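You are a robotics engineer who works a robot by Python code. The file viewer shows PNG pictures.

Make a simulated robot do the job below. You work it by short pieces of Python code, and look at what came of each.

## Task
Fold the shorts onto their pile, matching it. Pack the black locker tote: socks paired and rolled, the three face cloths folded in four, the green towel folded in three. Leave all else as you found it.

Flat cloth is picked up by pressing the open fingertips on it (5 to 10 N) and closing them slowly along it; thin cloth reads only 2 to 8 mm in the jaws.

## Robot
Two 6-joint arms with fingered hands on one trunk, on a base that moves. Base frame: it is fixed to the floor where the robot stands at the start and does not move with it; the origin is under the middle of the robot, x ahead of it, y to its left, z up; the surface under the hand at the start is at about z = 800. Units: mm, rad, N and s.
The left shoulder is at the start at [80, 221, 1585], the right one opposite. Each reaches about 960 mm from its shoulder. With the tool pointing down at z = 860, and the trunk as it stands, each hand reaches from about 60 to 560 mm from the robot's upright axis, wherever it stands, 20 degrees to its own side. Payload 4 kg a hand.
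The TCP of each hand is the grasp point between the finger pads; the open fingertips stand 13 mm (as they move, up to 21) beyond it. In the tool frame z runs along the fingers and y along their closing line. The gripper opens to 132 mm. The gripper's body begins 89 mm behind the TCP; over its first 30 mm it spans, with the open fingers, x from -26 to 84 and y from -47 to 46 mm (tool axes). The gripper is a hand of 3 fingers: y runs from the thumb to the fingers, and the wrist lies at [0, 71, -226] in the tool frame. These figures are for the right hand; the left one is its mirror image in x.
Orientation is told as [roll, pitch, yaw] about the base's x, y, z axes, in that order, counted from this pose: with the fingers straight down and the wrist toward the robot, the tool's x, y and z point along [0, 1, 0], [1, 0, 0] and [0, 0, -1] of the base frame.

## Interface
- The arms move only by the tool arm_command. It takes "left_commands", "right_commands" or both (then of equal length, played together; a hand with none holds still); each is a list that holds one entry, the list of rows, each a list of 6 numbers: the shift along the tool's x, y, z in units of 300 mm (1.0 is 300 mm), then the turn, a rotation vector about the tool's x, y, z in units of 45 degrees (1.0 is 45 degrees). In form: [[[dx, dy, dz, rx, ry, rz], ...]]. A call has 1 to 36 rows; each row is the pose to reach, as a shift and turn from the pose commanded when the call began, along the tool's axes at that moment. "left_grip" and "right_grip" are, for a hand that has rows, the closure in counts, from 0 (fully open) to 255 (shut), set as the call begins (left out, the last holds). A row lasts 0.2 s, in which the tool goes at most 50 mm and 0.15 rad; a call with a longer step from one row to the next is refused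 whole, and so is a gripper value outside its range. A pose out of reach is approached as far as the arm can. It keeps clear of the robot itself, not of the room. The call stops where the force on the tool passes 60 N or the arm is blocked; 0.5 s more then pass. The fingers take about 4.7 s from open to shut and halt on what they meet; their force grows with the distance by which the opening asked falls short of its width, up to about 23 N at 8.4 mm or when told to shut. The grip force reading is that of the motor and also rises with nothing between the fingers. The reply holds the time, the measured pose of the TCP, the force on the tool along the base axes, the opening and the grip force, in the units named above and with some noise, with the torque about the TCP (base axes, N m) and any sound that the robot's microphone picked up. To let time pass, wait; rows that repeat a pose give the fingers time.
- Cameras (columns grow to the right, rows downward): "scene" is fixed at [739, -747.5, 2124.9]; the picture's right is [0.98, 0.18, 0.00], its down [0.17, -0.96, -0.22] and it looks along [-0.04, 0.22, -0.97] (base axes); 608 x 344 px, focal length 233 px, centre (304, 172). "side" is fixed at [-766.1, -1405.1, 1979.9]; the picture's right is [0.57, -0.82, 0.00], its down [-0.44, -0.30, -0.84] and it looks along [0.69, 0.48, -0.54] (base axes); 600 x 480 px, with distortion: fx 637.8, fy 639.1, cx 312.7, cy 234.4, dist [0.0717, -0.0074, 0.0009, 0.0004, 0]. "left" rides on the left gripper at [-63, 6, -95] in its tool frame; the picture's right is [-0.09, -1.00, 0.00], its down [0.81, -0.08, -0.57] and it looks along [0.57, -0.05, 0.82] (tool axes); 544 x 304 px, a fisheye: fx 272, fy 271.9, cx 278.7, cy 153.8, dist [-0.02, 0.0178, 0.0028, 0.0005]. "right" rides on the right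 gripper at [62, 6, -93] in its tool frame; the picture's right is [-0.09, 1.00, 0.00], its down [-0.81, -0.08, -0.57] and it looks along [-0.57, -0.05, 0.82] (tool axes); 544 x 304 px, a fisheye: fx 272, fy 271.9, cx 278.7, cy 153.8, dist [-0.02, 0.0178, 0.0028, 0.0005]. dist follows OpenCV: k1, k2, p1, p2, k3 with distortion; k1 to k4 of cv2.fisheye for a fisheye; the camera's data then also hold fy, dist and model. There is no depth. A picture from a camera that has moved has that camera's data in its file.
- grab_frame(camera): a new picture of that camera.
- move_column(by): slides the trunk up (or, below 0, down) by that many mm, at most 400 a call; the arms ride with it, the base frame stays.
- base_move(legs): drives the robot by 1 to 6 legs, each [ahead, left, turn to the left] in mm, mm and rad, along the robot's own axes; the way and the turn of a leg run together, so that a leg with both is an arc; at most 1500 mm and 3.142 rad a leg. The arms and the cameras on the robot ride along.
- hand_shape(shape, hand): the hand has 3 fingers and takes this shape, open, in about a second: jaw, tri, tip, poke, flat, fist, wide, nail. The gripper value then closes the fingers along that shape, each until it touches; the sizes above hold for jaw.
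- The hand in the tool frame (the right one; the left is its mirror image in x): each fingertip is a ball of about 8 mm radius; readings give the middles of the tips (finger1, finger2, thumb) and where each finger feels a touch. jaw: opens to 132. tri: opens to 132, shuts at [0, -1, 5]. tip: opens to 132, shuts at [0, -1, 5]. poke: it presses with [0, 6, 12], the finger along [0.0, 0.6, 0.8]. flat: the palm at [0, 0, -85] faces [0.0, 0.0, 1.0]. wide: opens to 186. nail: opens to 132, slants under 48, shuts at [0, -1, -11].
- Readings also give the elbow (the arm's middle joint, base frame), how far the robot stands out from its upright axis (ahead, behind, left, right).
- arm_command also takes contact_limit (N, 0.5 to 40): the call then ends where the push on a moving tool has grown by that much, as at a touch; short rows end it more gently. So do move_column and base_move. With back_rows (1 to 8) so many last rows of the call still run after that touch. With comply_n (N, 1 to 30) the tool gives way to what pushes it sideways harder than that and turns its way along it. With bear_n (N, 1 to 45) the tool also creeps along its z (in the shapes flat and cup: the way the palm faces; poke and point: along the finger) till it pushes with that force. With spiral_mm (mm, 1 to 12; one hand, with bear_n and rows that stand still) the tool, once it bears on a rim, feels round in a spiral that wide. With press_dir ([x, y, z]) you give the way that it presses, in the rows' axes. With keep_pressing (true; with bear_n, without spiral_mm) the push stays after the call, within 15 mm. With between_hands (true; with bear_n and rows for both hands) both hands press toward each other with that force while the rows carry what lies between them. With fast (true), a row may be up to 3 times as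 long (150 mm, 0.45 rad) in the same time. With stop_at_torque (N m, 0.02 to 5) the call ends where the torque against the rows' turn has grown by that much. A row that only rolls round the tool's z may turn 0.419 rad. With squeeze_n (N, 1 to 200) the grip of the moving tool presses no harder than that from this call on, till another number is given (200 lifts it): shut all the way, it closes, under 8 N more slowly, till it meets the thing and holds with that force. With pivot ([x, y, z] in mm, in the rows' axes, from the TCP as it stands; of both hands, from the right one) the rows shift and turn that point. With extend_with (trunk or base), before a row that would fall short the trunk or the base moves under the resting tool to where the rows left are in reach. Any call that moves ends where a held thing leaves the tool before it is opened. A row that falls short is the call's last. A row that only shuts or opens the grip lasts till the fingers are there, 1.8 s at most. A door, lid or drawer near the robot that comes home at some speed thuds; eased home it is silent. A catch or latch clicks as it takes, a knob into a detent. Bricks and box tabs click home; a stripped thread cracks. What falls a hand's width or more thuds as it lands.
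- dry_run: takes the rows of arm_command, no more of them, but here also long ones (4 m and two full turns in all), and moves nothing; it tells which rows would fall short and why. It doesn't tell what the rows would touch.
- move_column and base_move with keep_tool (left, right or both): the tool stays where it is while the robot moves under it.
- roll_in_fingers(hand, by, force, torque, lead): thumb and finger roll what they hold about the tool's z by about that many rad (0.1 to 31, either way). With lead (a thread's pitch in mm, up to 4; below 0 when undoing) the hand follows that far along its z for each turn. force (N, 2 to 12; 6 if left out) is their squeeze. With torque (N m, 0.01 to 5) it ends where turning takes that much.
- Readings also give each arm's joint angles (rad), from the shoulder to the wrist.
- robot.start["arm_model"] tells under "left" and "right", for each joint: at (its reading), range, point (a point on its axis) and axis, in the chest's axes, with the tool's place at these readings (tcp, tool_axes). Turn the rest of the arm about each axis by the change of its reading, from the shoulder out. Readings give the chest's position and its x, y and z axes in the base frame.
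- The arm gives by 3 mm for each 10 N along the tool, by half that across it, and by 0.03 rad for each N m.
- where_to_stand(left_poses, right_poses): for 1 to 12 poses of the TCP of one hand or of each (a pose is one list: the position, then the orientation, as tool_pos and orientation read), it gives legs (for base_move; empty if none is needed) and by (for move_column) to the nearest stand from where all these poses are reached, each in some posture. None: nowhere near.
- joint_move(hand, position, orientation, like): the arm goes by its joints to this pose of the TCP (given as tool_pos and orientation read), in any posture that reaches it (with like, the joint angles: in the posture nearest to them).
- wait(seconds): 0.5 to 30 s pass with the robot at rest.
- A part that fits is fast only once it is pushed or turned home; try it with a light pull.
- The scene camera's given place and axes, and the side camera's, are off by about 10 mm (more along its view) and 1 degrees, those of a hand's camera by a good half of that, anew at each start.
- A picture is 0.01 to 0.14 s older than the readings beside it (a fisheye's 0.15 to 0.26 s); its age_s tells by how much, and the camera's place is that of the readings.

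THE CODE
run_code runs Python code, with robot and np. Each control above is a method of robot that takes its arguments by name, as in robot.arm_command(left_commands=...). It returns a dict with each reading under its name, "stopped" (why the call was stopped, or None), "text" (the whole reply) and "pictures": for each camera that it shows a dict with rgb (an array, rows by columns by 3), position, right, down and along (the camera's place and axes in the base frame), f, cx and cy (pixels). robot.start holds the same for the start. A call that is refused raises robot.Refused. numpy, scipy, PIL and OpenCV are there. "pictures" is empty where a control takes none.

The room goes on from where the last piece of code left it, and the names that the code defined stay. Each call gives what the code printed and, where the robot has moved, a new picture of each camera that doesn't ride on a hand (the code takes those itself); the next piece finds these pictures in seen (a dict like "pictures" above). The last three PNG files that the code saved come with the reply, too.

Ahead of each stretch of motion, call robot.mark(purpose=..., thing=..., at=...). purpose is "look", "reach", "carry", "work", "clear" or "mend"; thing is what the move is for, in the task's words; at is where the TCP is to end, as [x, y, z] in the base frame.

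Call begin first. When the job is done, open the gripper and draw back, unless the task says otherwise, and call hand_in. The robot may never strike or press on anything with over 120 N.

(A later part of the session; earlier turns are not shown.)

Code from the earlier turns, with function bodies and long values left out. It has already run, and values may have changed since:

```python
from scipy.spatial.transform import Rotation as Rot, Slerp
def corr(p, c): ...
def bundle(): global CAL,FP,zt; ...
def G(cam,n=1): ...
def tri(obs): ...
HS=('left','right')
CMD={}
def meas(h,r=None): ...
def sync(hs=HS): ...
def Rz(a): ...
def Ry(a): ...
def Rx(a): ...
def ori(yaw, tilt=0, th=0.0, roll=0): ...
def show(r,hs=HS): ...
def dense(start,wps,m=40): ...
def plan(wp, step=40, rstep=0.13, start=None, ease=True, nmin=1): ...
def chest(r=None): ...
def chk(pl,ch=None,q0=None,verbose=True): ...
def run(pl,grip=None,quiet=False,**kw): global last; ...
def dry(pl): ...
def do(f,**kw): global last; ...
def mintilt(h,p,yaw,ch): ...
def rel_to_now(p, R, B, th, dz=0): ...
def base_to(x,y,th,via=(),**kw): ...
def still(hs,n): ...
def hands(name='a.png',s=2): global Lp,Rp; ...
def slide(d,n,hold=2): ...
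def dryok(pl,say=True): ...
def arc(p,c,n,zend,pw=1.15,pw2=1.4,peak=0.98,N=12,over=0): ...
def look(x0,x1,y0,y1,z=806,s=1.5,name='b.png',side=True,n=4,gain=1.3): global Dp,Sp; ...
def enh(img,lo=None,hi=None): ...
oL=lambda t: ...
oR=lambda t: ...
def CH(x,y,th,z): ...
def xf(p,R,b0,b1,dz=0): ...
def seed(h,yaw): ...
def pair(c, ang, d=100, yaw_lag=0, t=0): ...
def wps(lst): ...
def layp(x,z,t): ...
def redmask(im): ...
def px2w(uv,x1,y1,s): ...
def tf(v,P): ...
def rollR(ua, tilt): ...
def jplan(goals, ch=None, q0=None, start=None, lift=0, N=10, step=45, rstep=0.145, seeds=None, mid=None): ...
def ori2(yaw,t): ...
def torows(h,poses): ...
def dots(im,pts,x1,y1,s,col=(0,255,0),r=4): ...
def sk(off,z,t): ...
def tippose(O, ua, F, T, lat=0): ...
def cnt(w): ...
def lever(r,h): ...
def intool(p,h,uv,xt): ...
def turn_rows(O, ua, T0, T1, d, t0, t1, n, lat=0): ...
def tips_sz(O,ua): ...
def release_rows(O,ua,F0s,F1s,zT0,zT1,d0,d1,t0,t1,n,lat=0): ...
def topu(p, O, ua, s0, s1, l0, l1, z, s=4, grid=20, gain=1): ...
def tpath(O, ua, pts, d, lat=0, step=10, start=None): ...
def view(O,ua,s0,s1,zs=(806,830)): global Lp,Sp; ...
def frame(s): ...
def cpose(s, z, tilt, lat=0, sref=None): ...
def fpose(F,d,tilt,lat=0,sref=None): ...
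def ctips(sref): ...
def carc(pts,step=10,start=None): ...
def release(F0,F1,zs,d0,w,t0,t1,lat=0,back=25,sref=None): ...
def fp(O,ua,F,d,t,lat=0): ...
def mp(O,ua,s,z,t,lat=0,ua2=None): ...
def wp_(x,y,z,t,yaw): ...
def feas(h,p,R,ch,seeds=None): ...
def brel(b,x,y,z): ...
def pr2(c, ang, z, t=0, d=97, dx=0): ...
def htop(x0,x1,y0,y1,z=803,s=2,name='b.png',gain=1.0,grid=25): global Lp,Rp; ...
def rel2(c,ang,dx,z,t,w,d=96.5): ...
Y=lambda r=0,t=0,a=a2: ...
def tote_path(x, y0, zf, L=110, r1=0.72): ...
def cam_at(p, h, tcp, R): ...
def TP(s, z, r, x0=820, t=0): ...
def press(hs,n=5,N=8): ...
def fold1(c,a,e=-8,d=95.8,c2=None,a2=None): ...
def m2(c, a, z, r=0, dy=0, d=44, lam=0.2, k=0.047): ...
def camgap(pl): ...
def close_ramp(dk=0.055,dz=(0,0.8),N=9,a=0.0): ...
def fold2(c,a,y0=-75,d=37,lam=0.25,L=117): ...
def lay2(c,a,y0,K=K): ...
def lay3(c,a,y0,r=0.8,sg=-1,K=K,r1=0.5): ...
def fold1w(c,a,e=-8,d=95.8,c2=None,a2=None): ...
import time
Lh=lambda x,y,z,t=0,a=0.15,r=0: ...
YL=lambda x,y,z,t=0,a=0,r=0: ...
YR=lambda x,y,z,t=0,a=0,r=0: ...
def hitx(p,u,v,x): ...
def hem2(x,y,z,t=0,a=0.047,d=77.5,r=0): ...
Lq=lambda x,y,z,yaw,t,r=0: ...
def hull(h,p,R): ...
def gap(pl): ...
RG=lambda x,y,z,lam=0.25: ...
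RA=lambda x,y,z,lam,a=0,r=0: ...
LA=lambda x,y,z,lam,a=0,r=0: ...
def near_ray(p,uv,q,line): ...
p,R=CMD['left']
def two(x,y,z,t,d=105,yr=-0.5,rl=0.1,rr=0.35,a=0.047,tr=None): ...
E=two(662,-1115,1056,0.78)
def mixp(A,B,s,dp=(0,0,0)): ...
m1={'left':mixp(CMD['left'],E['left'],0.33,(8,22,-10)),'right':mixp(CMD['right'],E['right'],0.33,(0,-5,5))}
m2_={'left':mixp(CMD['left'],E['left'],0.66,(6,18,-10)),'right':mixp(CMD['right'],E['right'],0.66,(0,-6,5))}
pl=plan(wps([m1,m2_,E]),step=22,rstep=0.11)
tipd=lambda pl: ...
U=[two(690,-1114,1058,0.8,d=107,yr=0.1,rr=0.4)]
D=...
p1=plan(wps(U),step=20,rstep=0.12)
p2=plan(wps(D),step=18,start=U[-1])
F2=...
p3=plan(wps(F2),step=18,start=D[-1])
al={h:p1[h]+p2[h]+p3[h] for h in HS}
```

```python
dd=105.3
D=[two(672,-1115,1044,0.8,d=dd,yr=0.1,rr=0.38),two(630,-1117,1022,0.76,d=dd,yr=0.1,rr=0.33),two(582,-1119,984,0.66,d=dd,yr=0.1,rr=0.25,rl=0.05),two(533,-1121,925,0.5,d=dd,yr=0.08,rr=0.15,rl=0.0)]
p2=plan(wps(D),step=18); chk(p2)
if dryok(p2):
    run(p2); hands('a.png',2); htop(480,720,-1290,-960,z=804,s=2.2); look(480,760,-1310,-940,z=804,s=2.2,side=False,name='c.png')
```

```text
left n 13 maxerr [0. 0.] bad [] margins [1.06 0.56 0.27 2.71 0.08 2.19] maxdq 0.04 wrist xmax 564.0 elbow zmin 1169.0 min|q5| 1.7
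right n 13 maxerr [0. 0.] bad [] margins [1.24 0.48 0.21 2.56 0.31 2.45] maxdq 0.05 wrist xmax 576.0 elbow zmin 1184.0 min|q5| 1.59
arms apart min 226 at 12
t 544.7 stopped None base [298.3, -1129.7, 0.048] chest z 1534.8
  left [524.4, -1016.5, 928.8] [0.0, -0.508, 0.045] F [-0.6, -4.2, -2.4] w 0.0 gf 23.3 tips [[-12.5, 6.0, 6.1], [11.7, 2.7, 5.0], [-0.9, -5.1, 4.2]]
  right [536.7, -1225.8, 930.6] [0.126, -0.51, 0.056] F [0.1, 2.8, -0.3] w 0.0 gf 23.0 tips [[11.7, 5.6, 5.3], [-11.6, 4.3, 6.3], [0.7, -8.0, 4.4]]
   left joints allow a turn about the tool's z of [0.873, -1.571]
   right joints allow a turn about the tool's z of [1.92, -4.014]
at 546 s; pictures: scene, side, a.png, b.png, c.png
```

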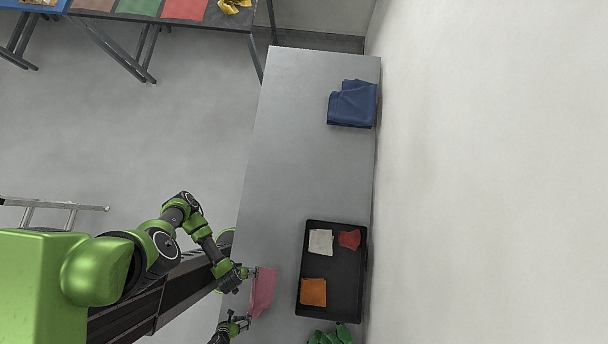

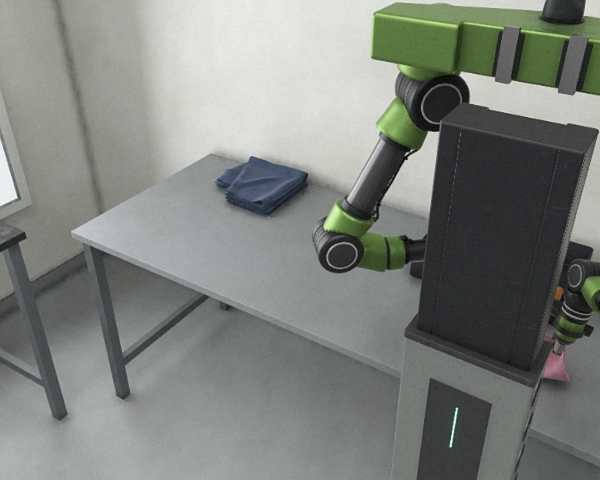

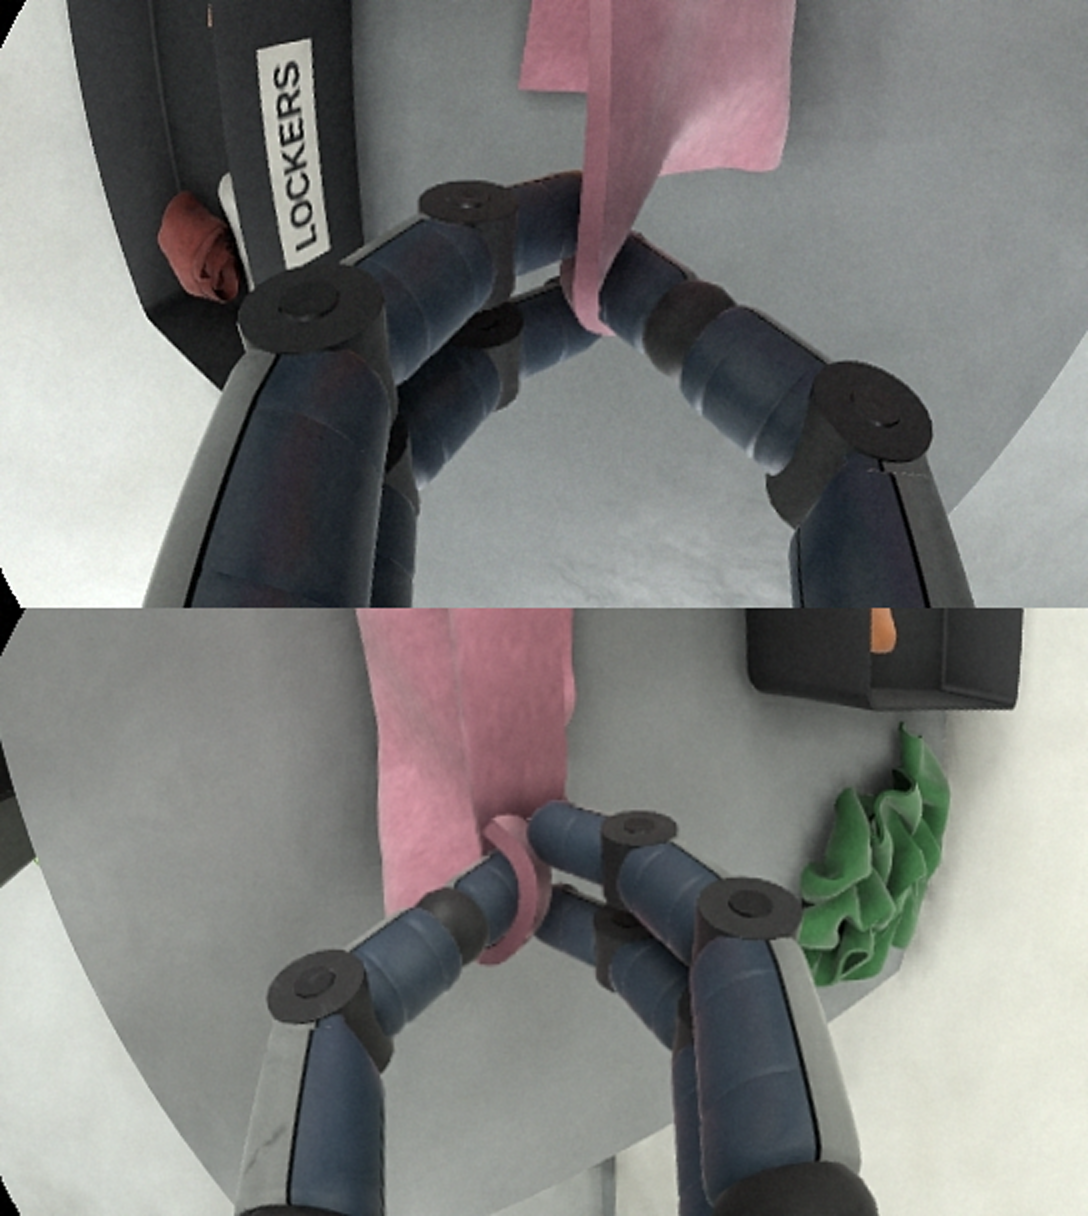

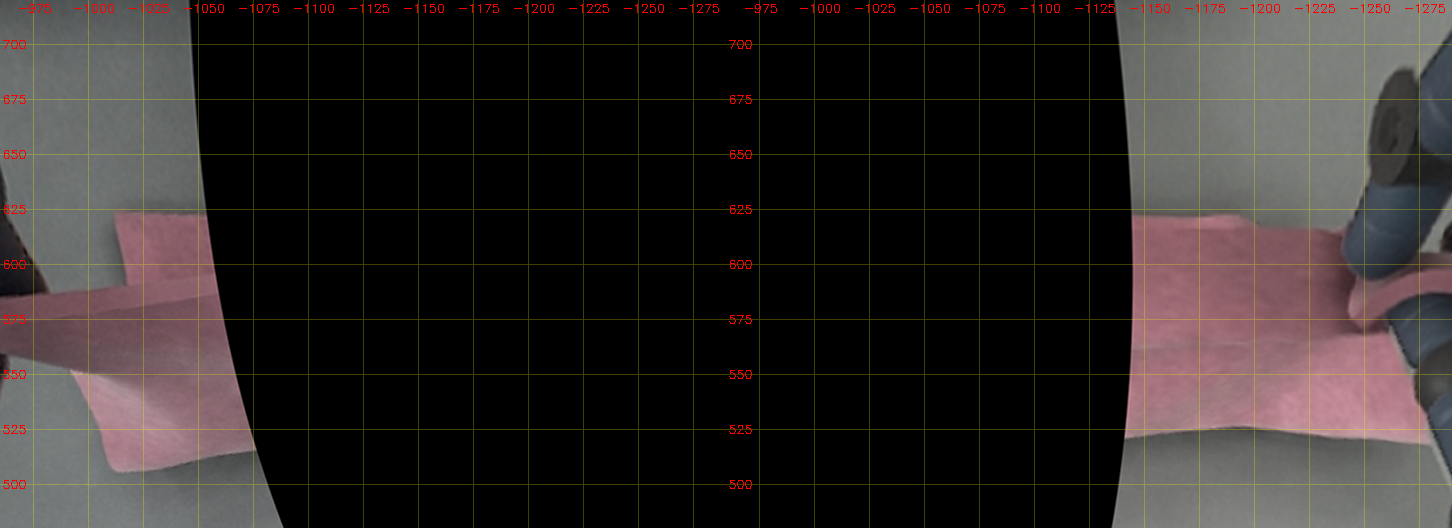

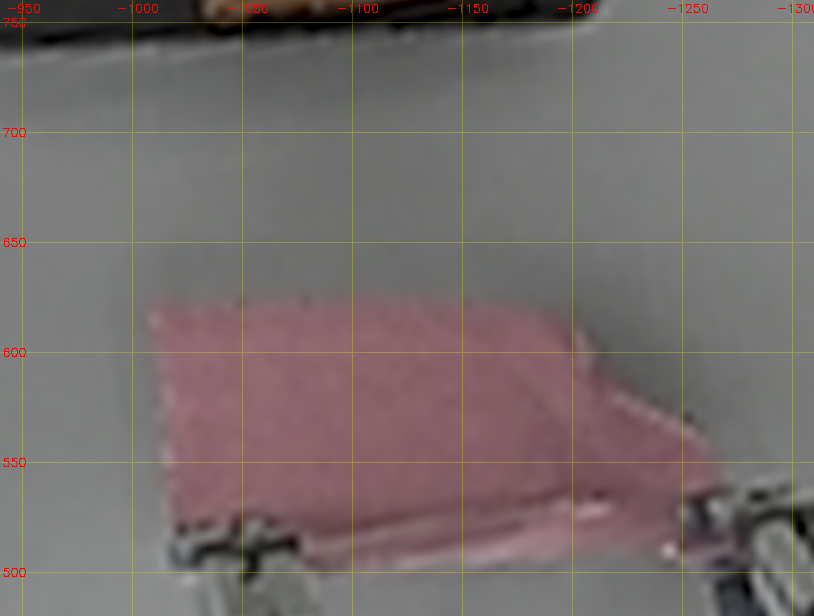

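```python
robot.mark(purpose='mend',thing='pink face cloth',at=[700,-1115,1058])
U=[two(600,-1118,995,0.66,d=104,yr=0.35,rr=0.2,rl=0.05,tr=0.7),two(660,-1116,1046,0.78,d=104,yr=0.65,rr=0.25,tr=0.9),two(702,-1114,1056,0.8,d=104,yr=0.8,rr=0.25,tr=0.95)]
p1=plan(wps(U),step=26,rstep=0.12); chk(p1); print(gap(p1))
if dryok(p1):
    run(p1); time.sleep(0.8); hands('a.png',2); look(500,800,-1330,-940,z=820,s=2.2,side=False)
```

```text
left n 10 maxerr [0. 0.] bad [] margins [1.07 0.57 0.25 2.71 0.06 2.2 ] maxdq 0.06 wrist xmax 582.0 elbow zmin 1164.0 min|q5| 1.72
right n 10 maxerr [0. 0.] bad [] margins [1.23 0.5  0.21 2.44 0.3  2.48] maxdq 0.09 wrist xmax 548.0 elbow zmin 1181.0 min|q5| 1.64
arms apart min 188 at 9
[54. 51. 49. 47. 46. 46. 46. 48. 52. 53.]
t 549.0 stopped None base [298.3, -1129.7, 0.048] chest z 1534.8
  left [692.4, -1010.3, 1058.9] [0.141, -0.794, -0.051] F [-0.7, -5.1, -3.6] w 0.0 gf 23.1 tips [[-12.5, 6.0, 6.1], [11.7, 2.7, 5.0], [-0.9, -5.1, 4.2]]
  right [703.1, -1217.4, 1059.3] [-0.607, -0.81, 0.983] F [-1.0, 2.3, -1.6] w 0.0 gf 22.8 tips [[11.2, 7.5, 5.8], [-11.6, 4.3, 6.3], [0.8, -6.7, 3.3]]
   left joints allow a turn about the tool's z of [0.175, -2.094]
   right joints allow a turn about the tool's z of [2.967, -2.793]
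at 551 s; pictures: scene, side, a.png, b.png
```

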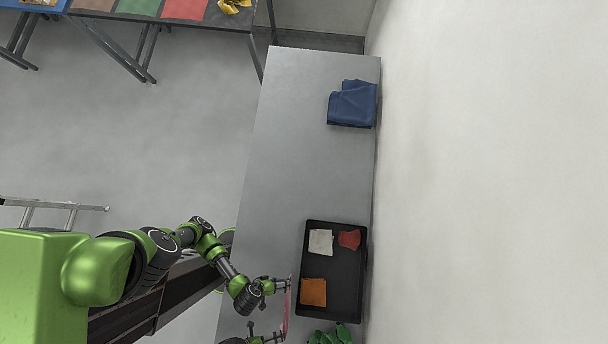

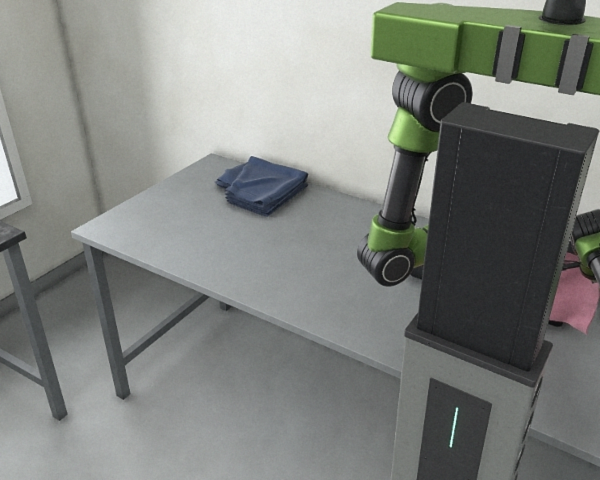

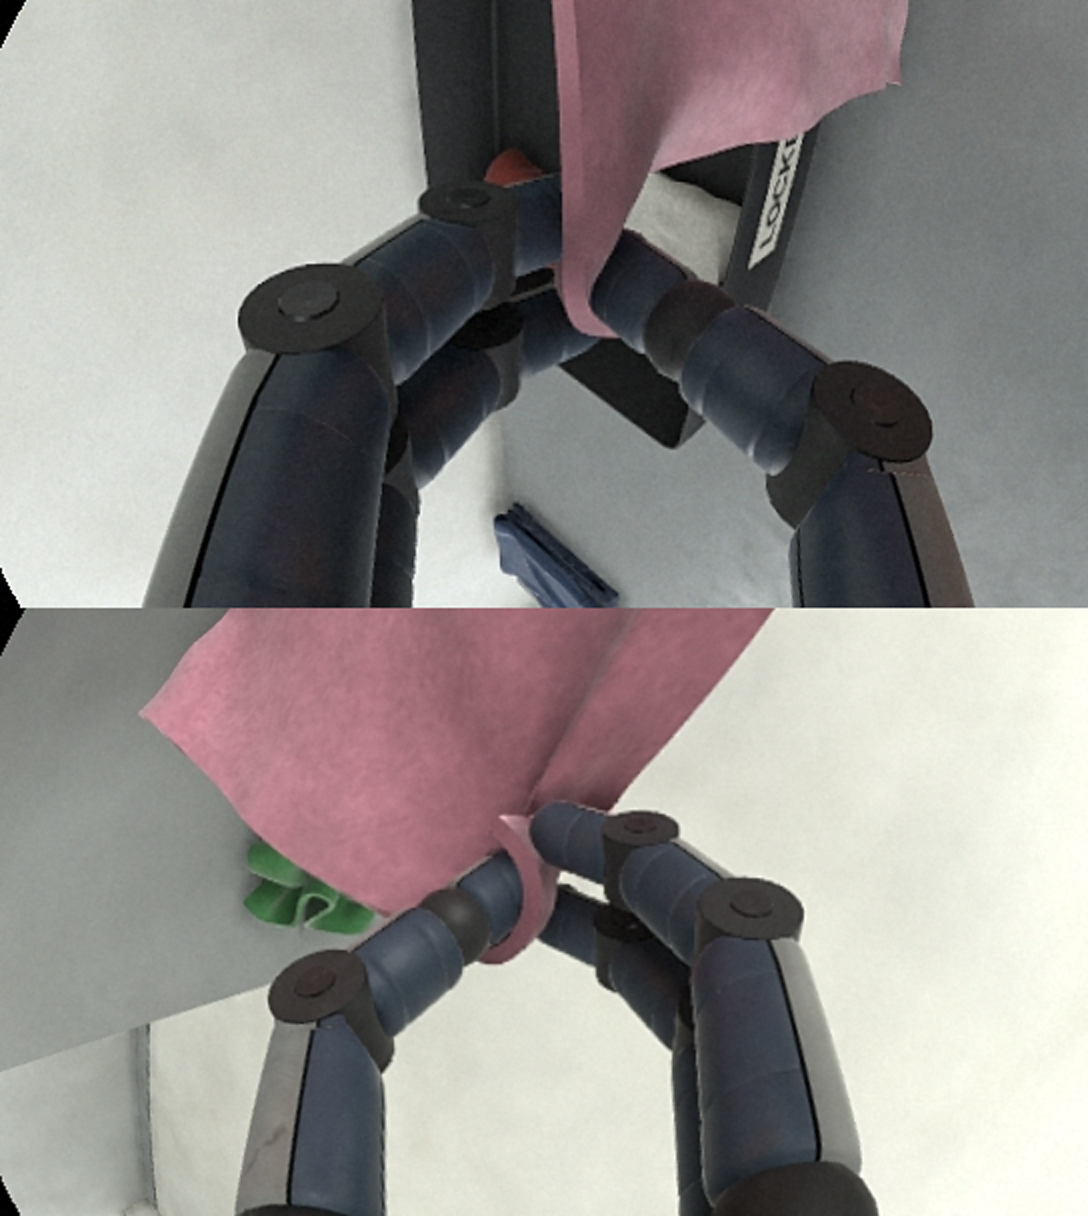

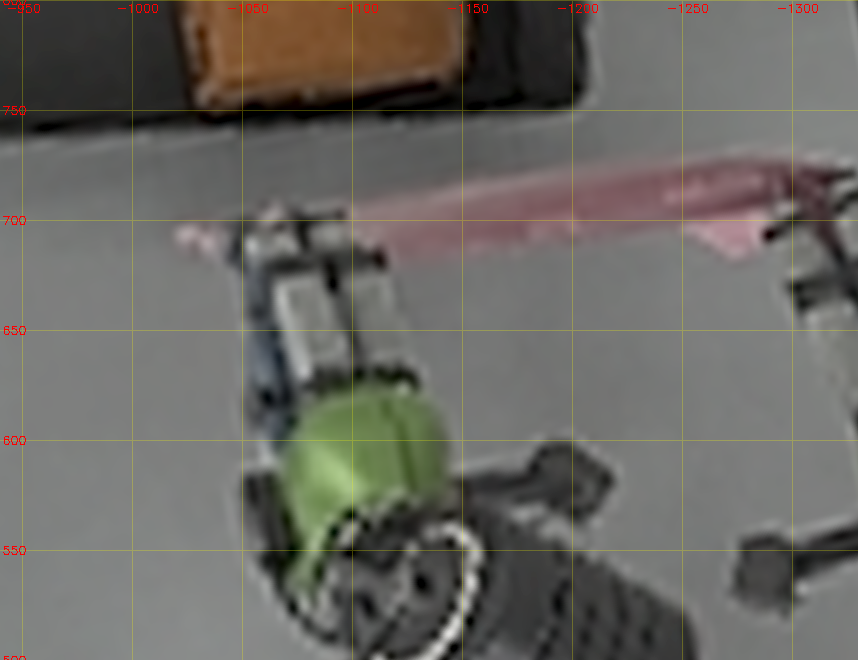

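```python
def awaypath(x0,y0=-1118,d=103.5):
    kw=dict(d=d,yr=0.15,rl=0.05,rr=0.25)
    A=[two(x0+60,y0+3,1052,0.78,**kw),two(x0,y0,1048,0.76,**kw)]
    B=[two(x0+25,y0+1,1034,0.72,**kw),two(x0+65,y0+3,1012,0.64,**kw),two(x0+112,y0+5,976,0.53,**kw),two(x0+160,y0+7,922,0.4,**kw)]
    C=[two(x0+130,y0+6,893,0.5,**kw),two(x0+85,y0+4,858,0.65,**kw),two(x0+50,y0+2,816,0.75,**kw)]
    return A,B,C
for x0 in (490,520,550):
    A,B,C=awaypath(x0); pl=plan(wps(A+B+C),step=24); print(x0); chk(pl); print(dryok(pl))
```

```text
490
left n 26 maxerr [0.02 0.  ] bad [] margins [0.43 0.45 0.07 2.72 0.05 1.59] maxdq 0.2 wrist xmax 616.0 elbow zmin 1163.0 min|q5| 1.21
right n 26 maxerr [0.02 0.  ] bad [] margins [0.51 0.27 0.03 2.47 0.13 1.75] maxdq 0.31 wrist xmax 627.0 elbow zmin 1168.0 min|q5| 0.97
arms apart min 190 at 0
True
520
left n 25 maxerr [0.02 0.  ] bad [] margins [0.66 0.48 0.08 2.72 0.03 1.81] maxdq 0.17 wrist xmax 646.0 elbow zmin 1160.0 min|q5| 1.22
right n 25 maxerr [0.02 0.  ] bad [] margins [0.86 0.3  0.04 2.48 0.1  2.1 ] maxdq 0.22 wrist xmax 657.0 elbow zmin 1163.0 min|q5| 1.01
arms apart min 190 at 0
True
550
left n 24 maxerr [0.02 0.  ] bad [] margins [0.83 0.52 0.1  2.72 0.02 1.99] maxdq 0.13 wrist xmax 680.0 elbow zmin 1158.0 min|q5| 1.24
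right n 24 maxerr [0.02 0.  ] bad [] margins [1.09 0.37 0.05 2.49 0.09 2.32] maxdq 0.14 wrist xmax 691.0 elbow zmin 1159.0 min|q5| 1.06
arms apart min 191 at 0
True
at 553 s; pictures: scene, side
```

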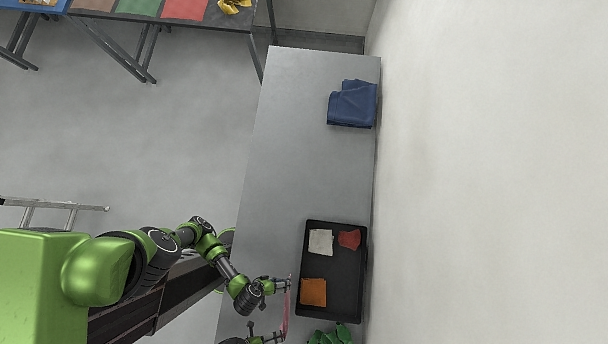

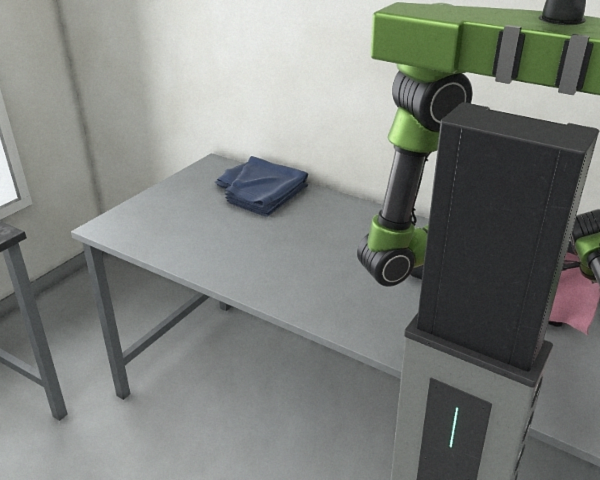

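```python
robot.mark(purpose='work',thing='pink face cloth',at=[660,-1111,922])
kw=dict(d=102.5,yr=0.15,rl=0.05,rr=0.25)
A=[two(600,-1115,1056,0.8,d=103,yr=0.45,rl=0.08,rr=0.25,tr=0.86),two(500,-1118,1053,0.78,**kw)]
_,B,C=awaypath(500,d=102.5)
p1=plan(wps(A),step=24); p2=plan(wps(B),step=18,start=A[-1]); pl={h:p1[h]+[p1[h][-1]]+p2[h] for h in HS}; chk(pl)
if dryok(pl):
    run(pl); hands('a.png',2); htop(480,720,-1290,-960,z=804,s=2.2); look(480,760,-1310,-940,z=804,s=2.2,side=False,name='c.png')
```

```text
left n 24 maxerr [0.01 0.  ] bad [] margins [0.43 0.45 0.06 2.71 0.03 1.6 ] maxdq 0.15 wrist xmax 631.0 elbow zmin 1161.0 min|q5| 1.83
right n 24 maxerr [0.01 0.  ] bad [] margins [0.51 0.27 0.02 2.47 0.11 1.74] maxdq 0.23 wrist xmax 642.0 elbow zmin 1165.0 min|q5| 1.49
arms apart min 190 at 0
t 558.6 stopped None base [298.3, -1129.7, 0.048] chest z 1534.8
  left [652.9, -1008.5, 926.0] [0.052, -0.401, 0.026] F [-0.7, -1.1, -1.9] w 0.0 gf 22.3 tips [[-12.5, 6.0, 6.1], [11.7, 2.7, 5.0], [-0.9, -5.1, 4.2]]
  right [663.6, -1214.3, 926.3] [0.204, -0.423, 0.098] F [0.3, 0.3, 0.0] w 0.0 gf 23.4 tips [[12.3, 6.4, 5.5], [-11.6, 4.3, 6.3], [0.8, -6.7, 3.3]]
   left joints allow a turn about the tool's z of [0.175, -2.269]
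   right joints allow a turn about the tool's z of [2.618, -3.142]
at 559 s; pictures: scene, side, a.png, b.png, c.png
```

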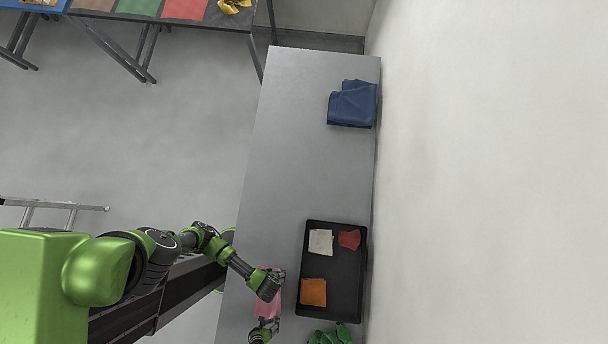

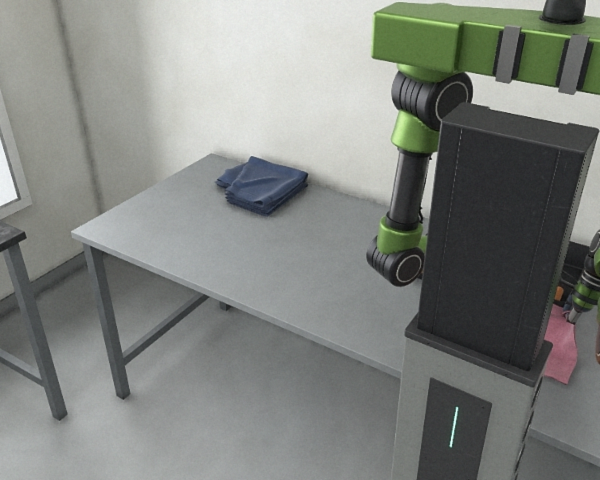

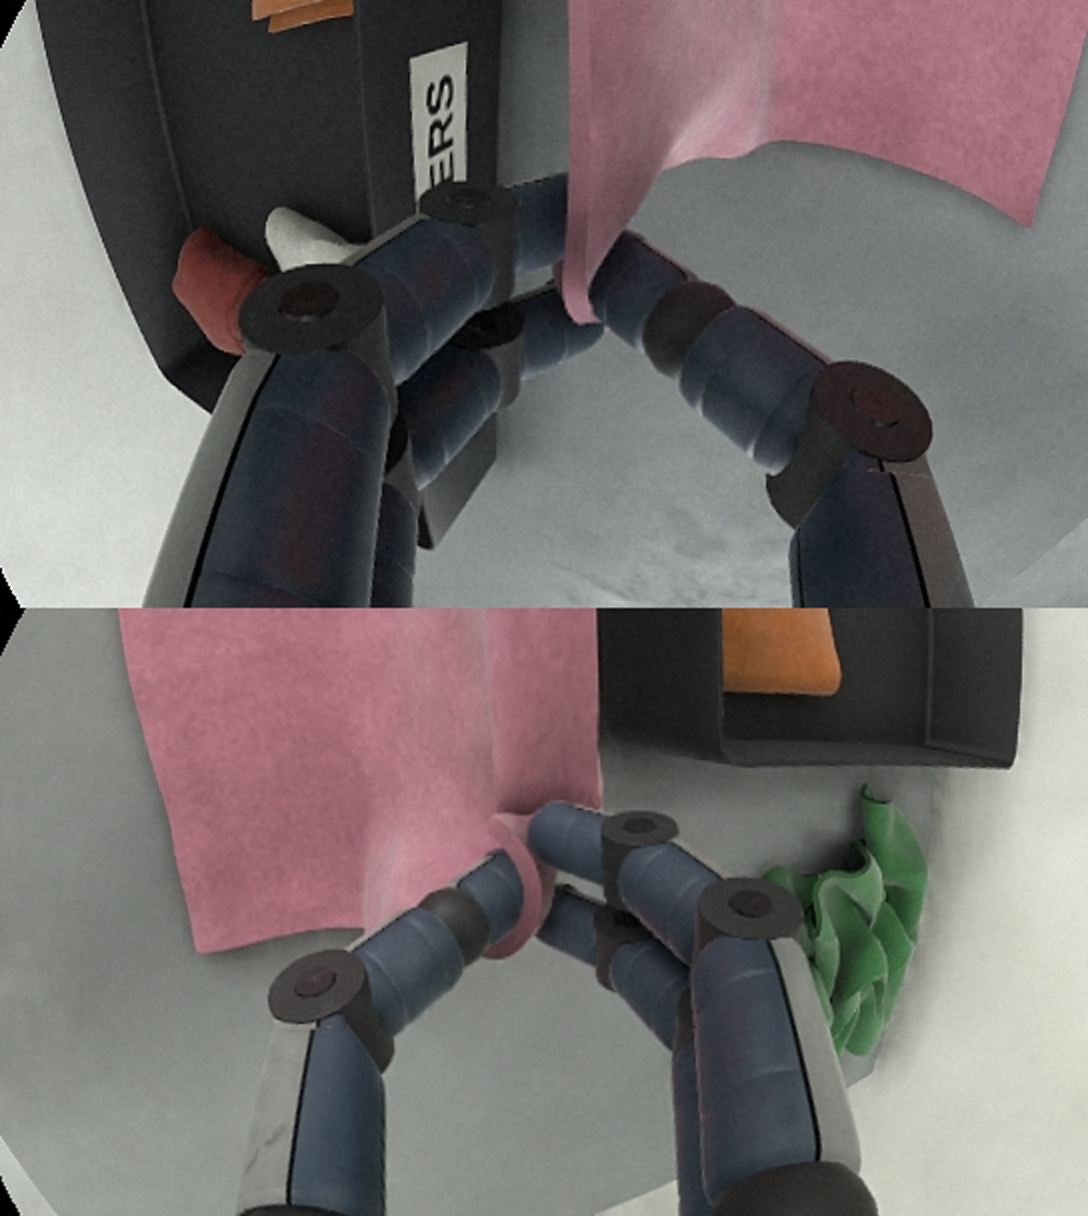

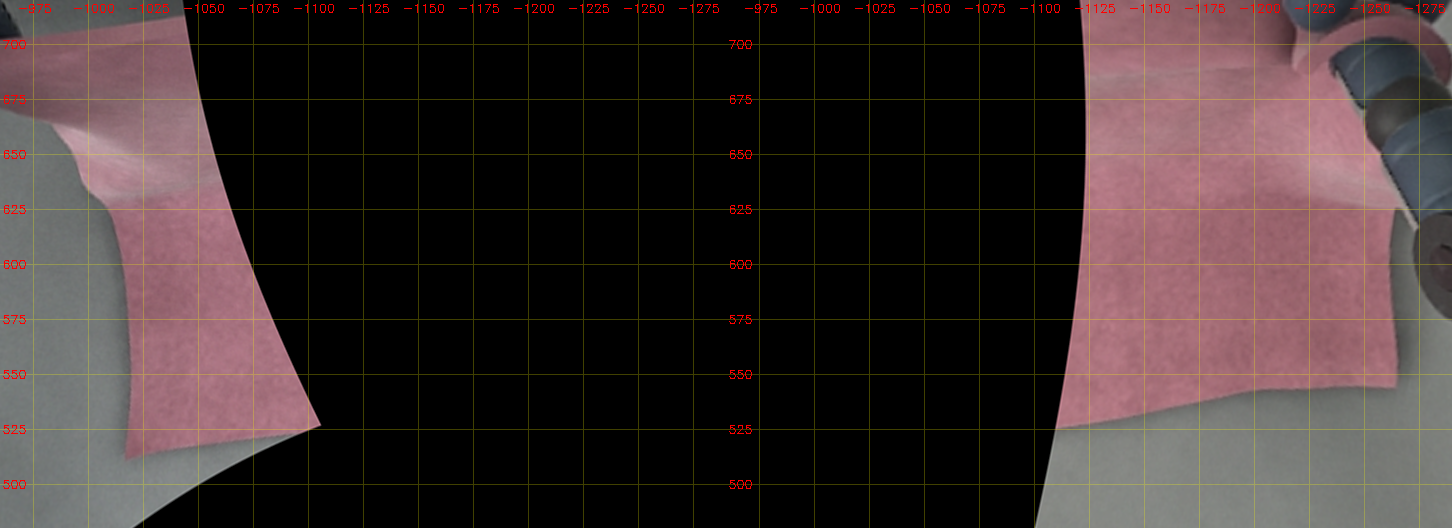

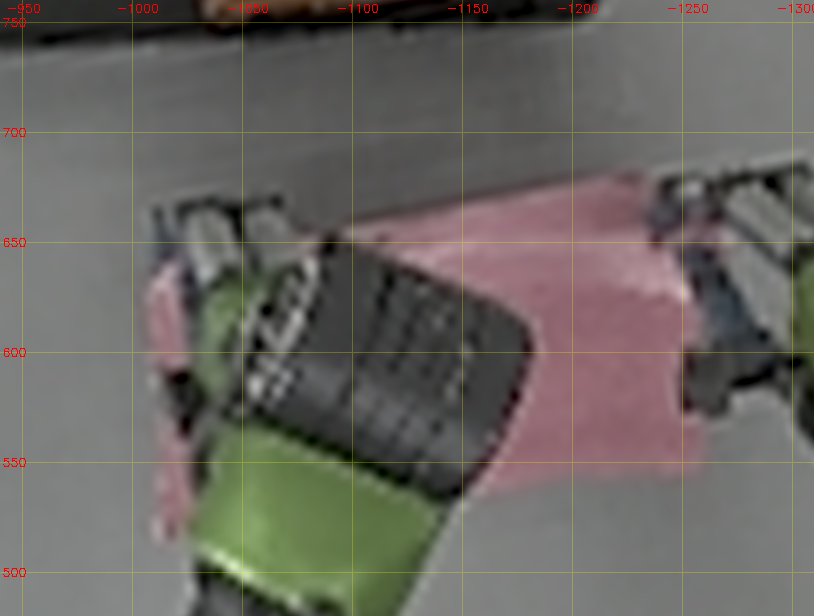

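```python
def grips(L,R,t,yr=0.15,rr=0.2,a=0.1):
    RL=ori(0,t,a,0.03); RR=ori(yr,t,a,rr)
    return {'left':(np.array(L,float)-RL[:,2]*5,RL),'right':(np.array(R,float)-RR[:,2]*5,RR)}
robot.mark(purpose='work',thing='pink face cloth',at=[545,-1133,825])
C=[grips((626,-1018,905),(645,-1222,902),0.48,a=0.07),grips((582,-1026,873),(611,-1228,870),0.62),grips((546,-1031,844),(579,-1232,843),0.72,a=0.14)]
pl=plan(wps(C),step=18); chk(pl); print(tipd(pl))
ext={h:pl[h]+[grips((528,-1032,822),(562,-1233,822),0.75,a=0.15)[h]] for h in HS}
if dryok(ext):
    run(pl); hands('a.png',2); htop(480,720,-1290,-960,z=804,s=2.2); look(480,760,-1310,-940,z=804,s=2.2,side=False,name='c.png')
```

```text
left n 9 maxerr [0.01 0.  ] bad [] margins [0.79 0.64 0.62 2.77 0.08 1.83] maxdq 0.13 wrist xmax 618.0 elbow zmin 1163.0 min|q5| 1.33
right n 9 maxerr [0. 0.] bad [] margins [1.34 0.53 0.61 2.66 0.15 2.71] maxdq 0.1 wrist xmax 632.0 elbow zmin 1167.0 min|q5| 1.17
arms apart min 218 at 8
[205. 205. 205. 204. 204. 204. 204. 204. 204.]
t 561.3 stopped None base [298.3, -1129.7, 0.048] chest z 1534.8
  left [540.8, -1031.1, 846.9] [0.037, -0.719, 0.112] F [-0.3, -2.0, -2.5] w 0.0 gf 23.4 tips [[-12.5, 6.0, 6.1], [11.7, 2.7, 5.0], [-0.9, -5.1, 4.2]]
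  right [575.9, -1233.0, 847.3] [0.131, -0.731, 0.162] F [-0.5, -0.1, -1.5] w 0.0 gf 23.1 tips [[12.3, 6.4, 5.5], [-11.6, 4.3, 6.3], [0.8, -6.7, 3.3]]
   left joints allow a turn about the tool's z of [4.712, -1.047]
   right joints allow a turn about the tool's z of [2.269, -3.491]
at 561 s; pictures: scene, side, a.png, b.png, c.png
```

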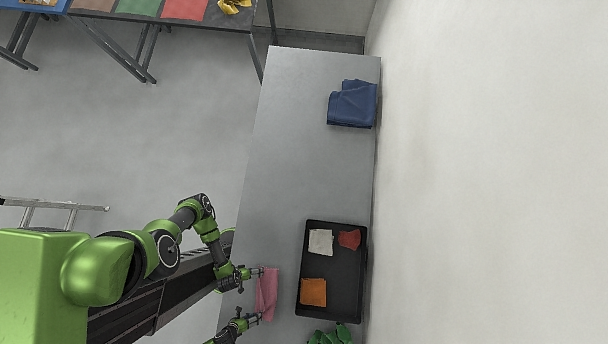

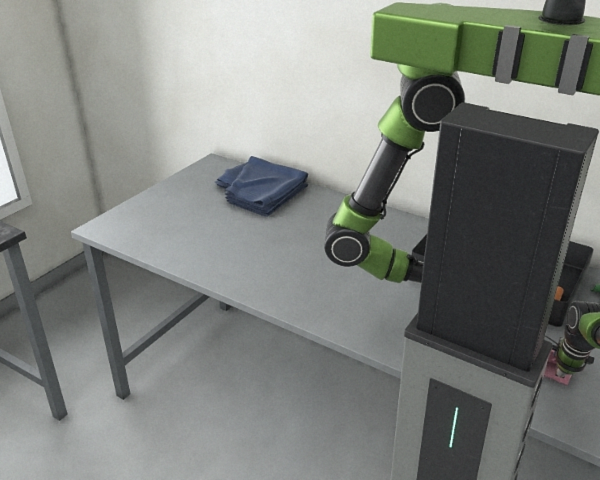

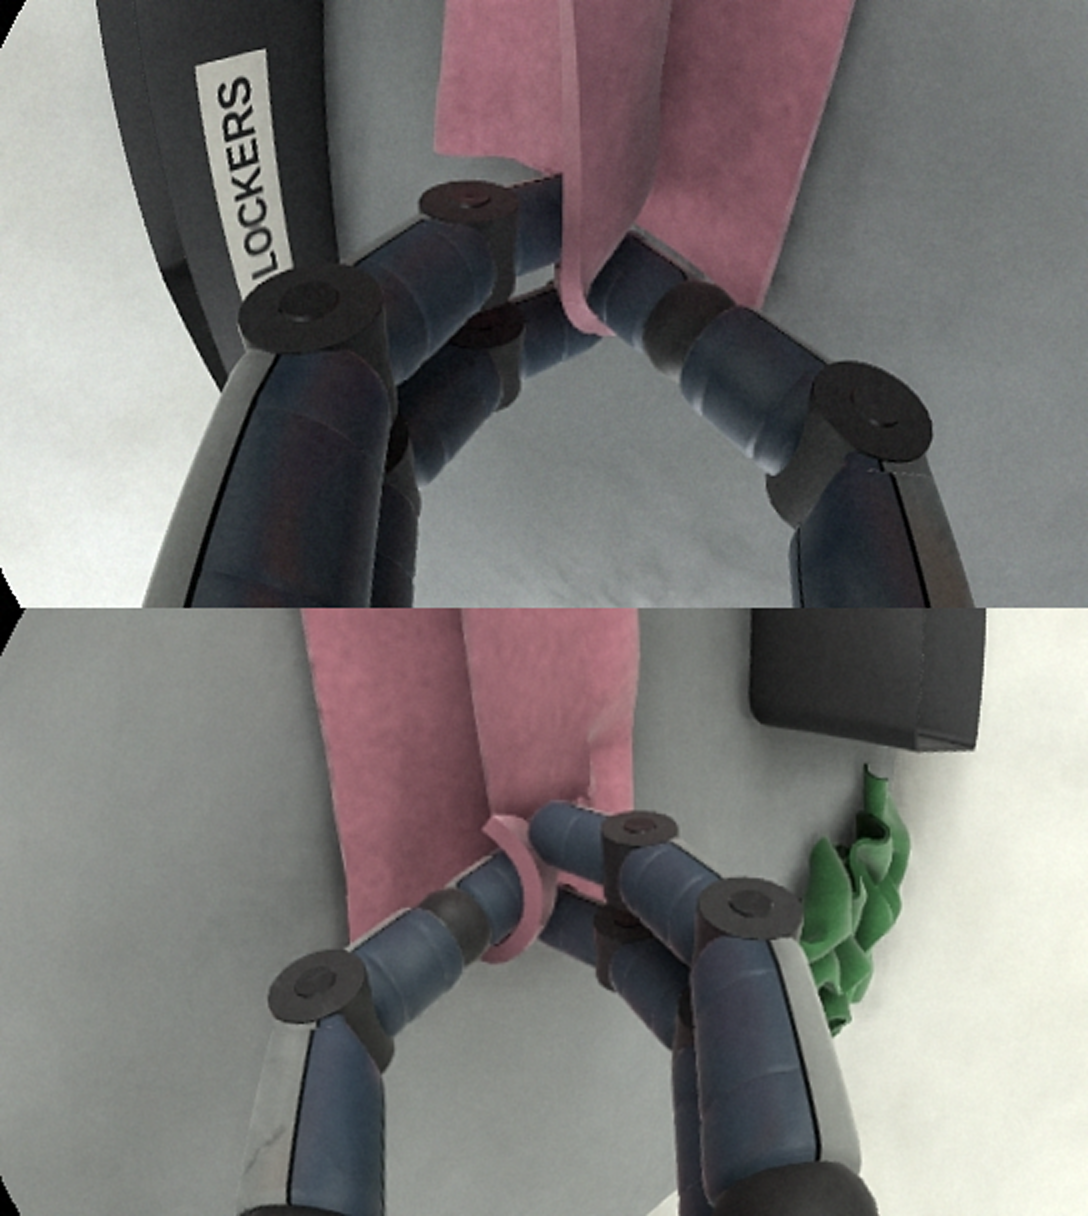

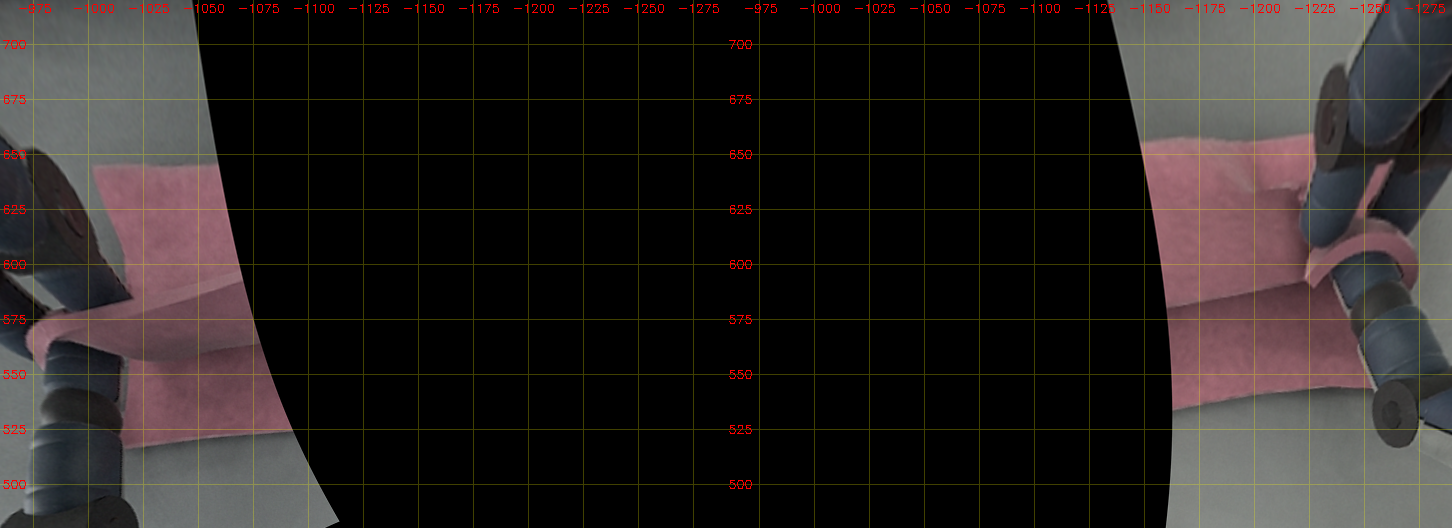

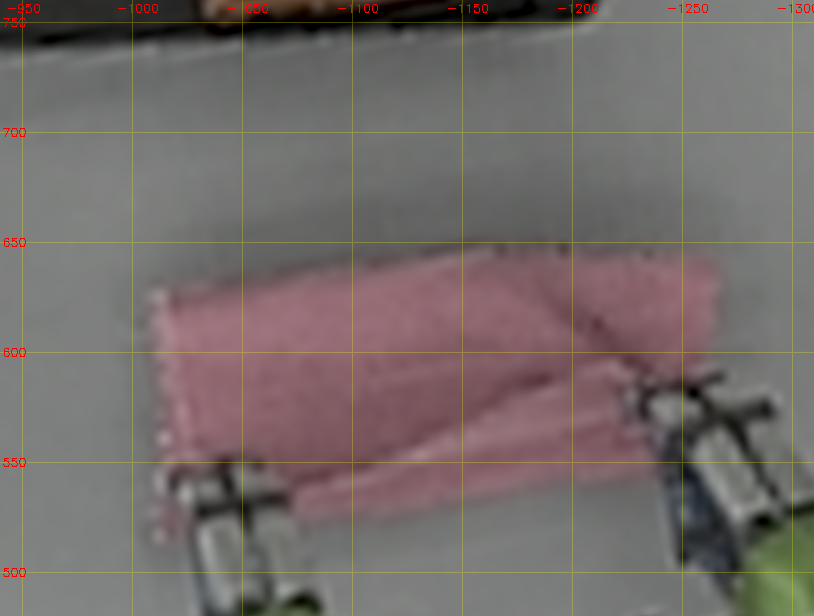

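```python
C=[grips((574,-1028,872),(624,-1227,878),0.62,a=0.16),grips((551,-1031,843),(599,-1229,845),0.72,a=0.18),grips((535,-1032,822),(582,-1230,822),0.75,a=0.18)]
p1=plan(wps(C[:1]),step=16); p2=plan(wps(C[1:]),step=16,start=C[0]); pl={h:p1[h]+p2[h] for h in HS}; chk(pl); print(tipd(pl))
if dryok(pl):
    run(pl); hands('a.png',2); htop(480,720,-1290,-960,z=806,s=2.2); look(480,760,-1310,-940,z=806,s=2.2,side=False,name='c.png')
```

```text
left n 11 maxerr [0. 0.] bad [] margins [0.69 0.65 0.66 2.8  0.5  1.68] maxdq 0.09 wrist xmax 500.0 elbow zmin 1183.0 min|q5| 1.26
right n 11 maxerr [0. 0.] bad [] margins [1.35 0.54 0.63 2.74 0.52 2.75] maxdq 0.09 wrist xmax 553.0 elbow zmin 1188.0 min|q5| 1.08
arms apart min 218 at 10
[204. 204. 204. 205. 205. 205. 204. 204. 204. 203. 204.]
t 564.1 stopped None base [298.3, -1129.7, 0.048] chest z 1534.8
  left [530.1, -1032.7, 825.2] [0.04, -0.752, 0.157] F [-0.2, -2.2, -2.7] w 0.0 gf 22.3 tips [[-12.5, 6.0, 6.1], [11.7, 2.7, 5.0], [-0.9, -5.1, 4.2]]
  right [579.6, -1231.6, 825.6] [0.131, -0.761, 0.197] F [-0.4, 0.0, -1.2] w 0.0 gf 23.4 tips [[12.3, 6.4, 5.5], [-11.6, 4.3, 6.3], [0.8, -6.7, 3.3]]
   left joints allow a turn about the tool's z of [1.745, -1.047]
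   right joints allow a turn about the tool's z of [1.571, -3.491]
at 564 s; pictures: scene, side, a.png, b.png, c.png
```

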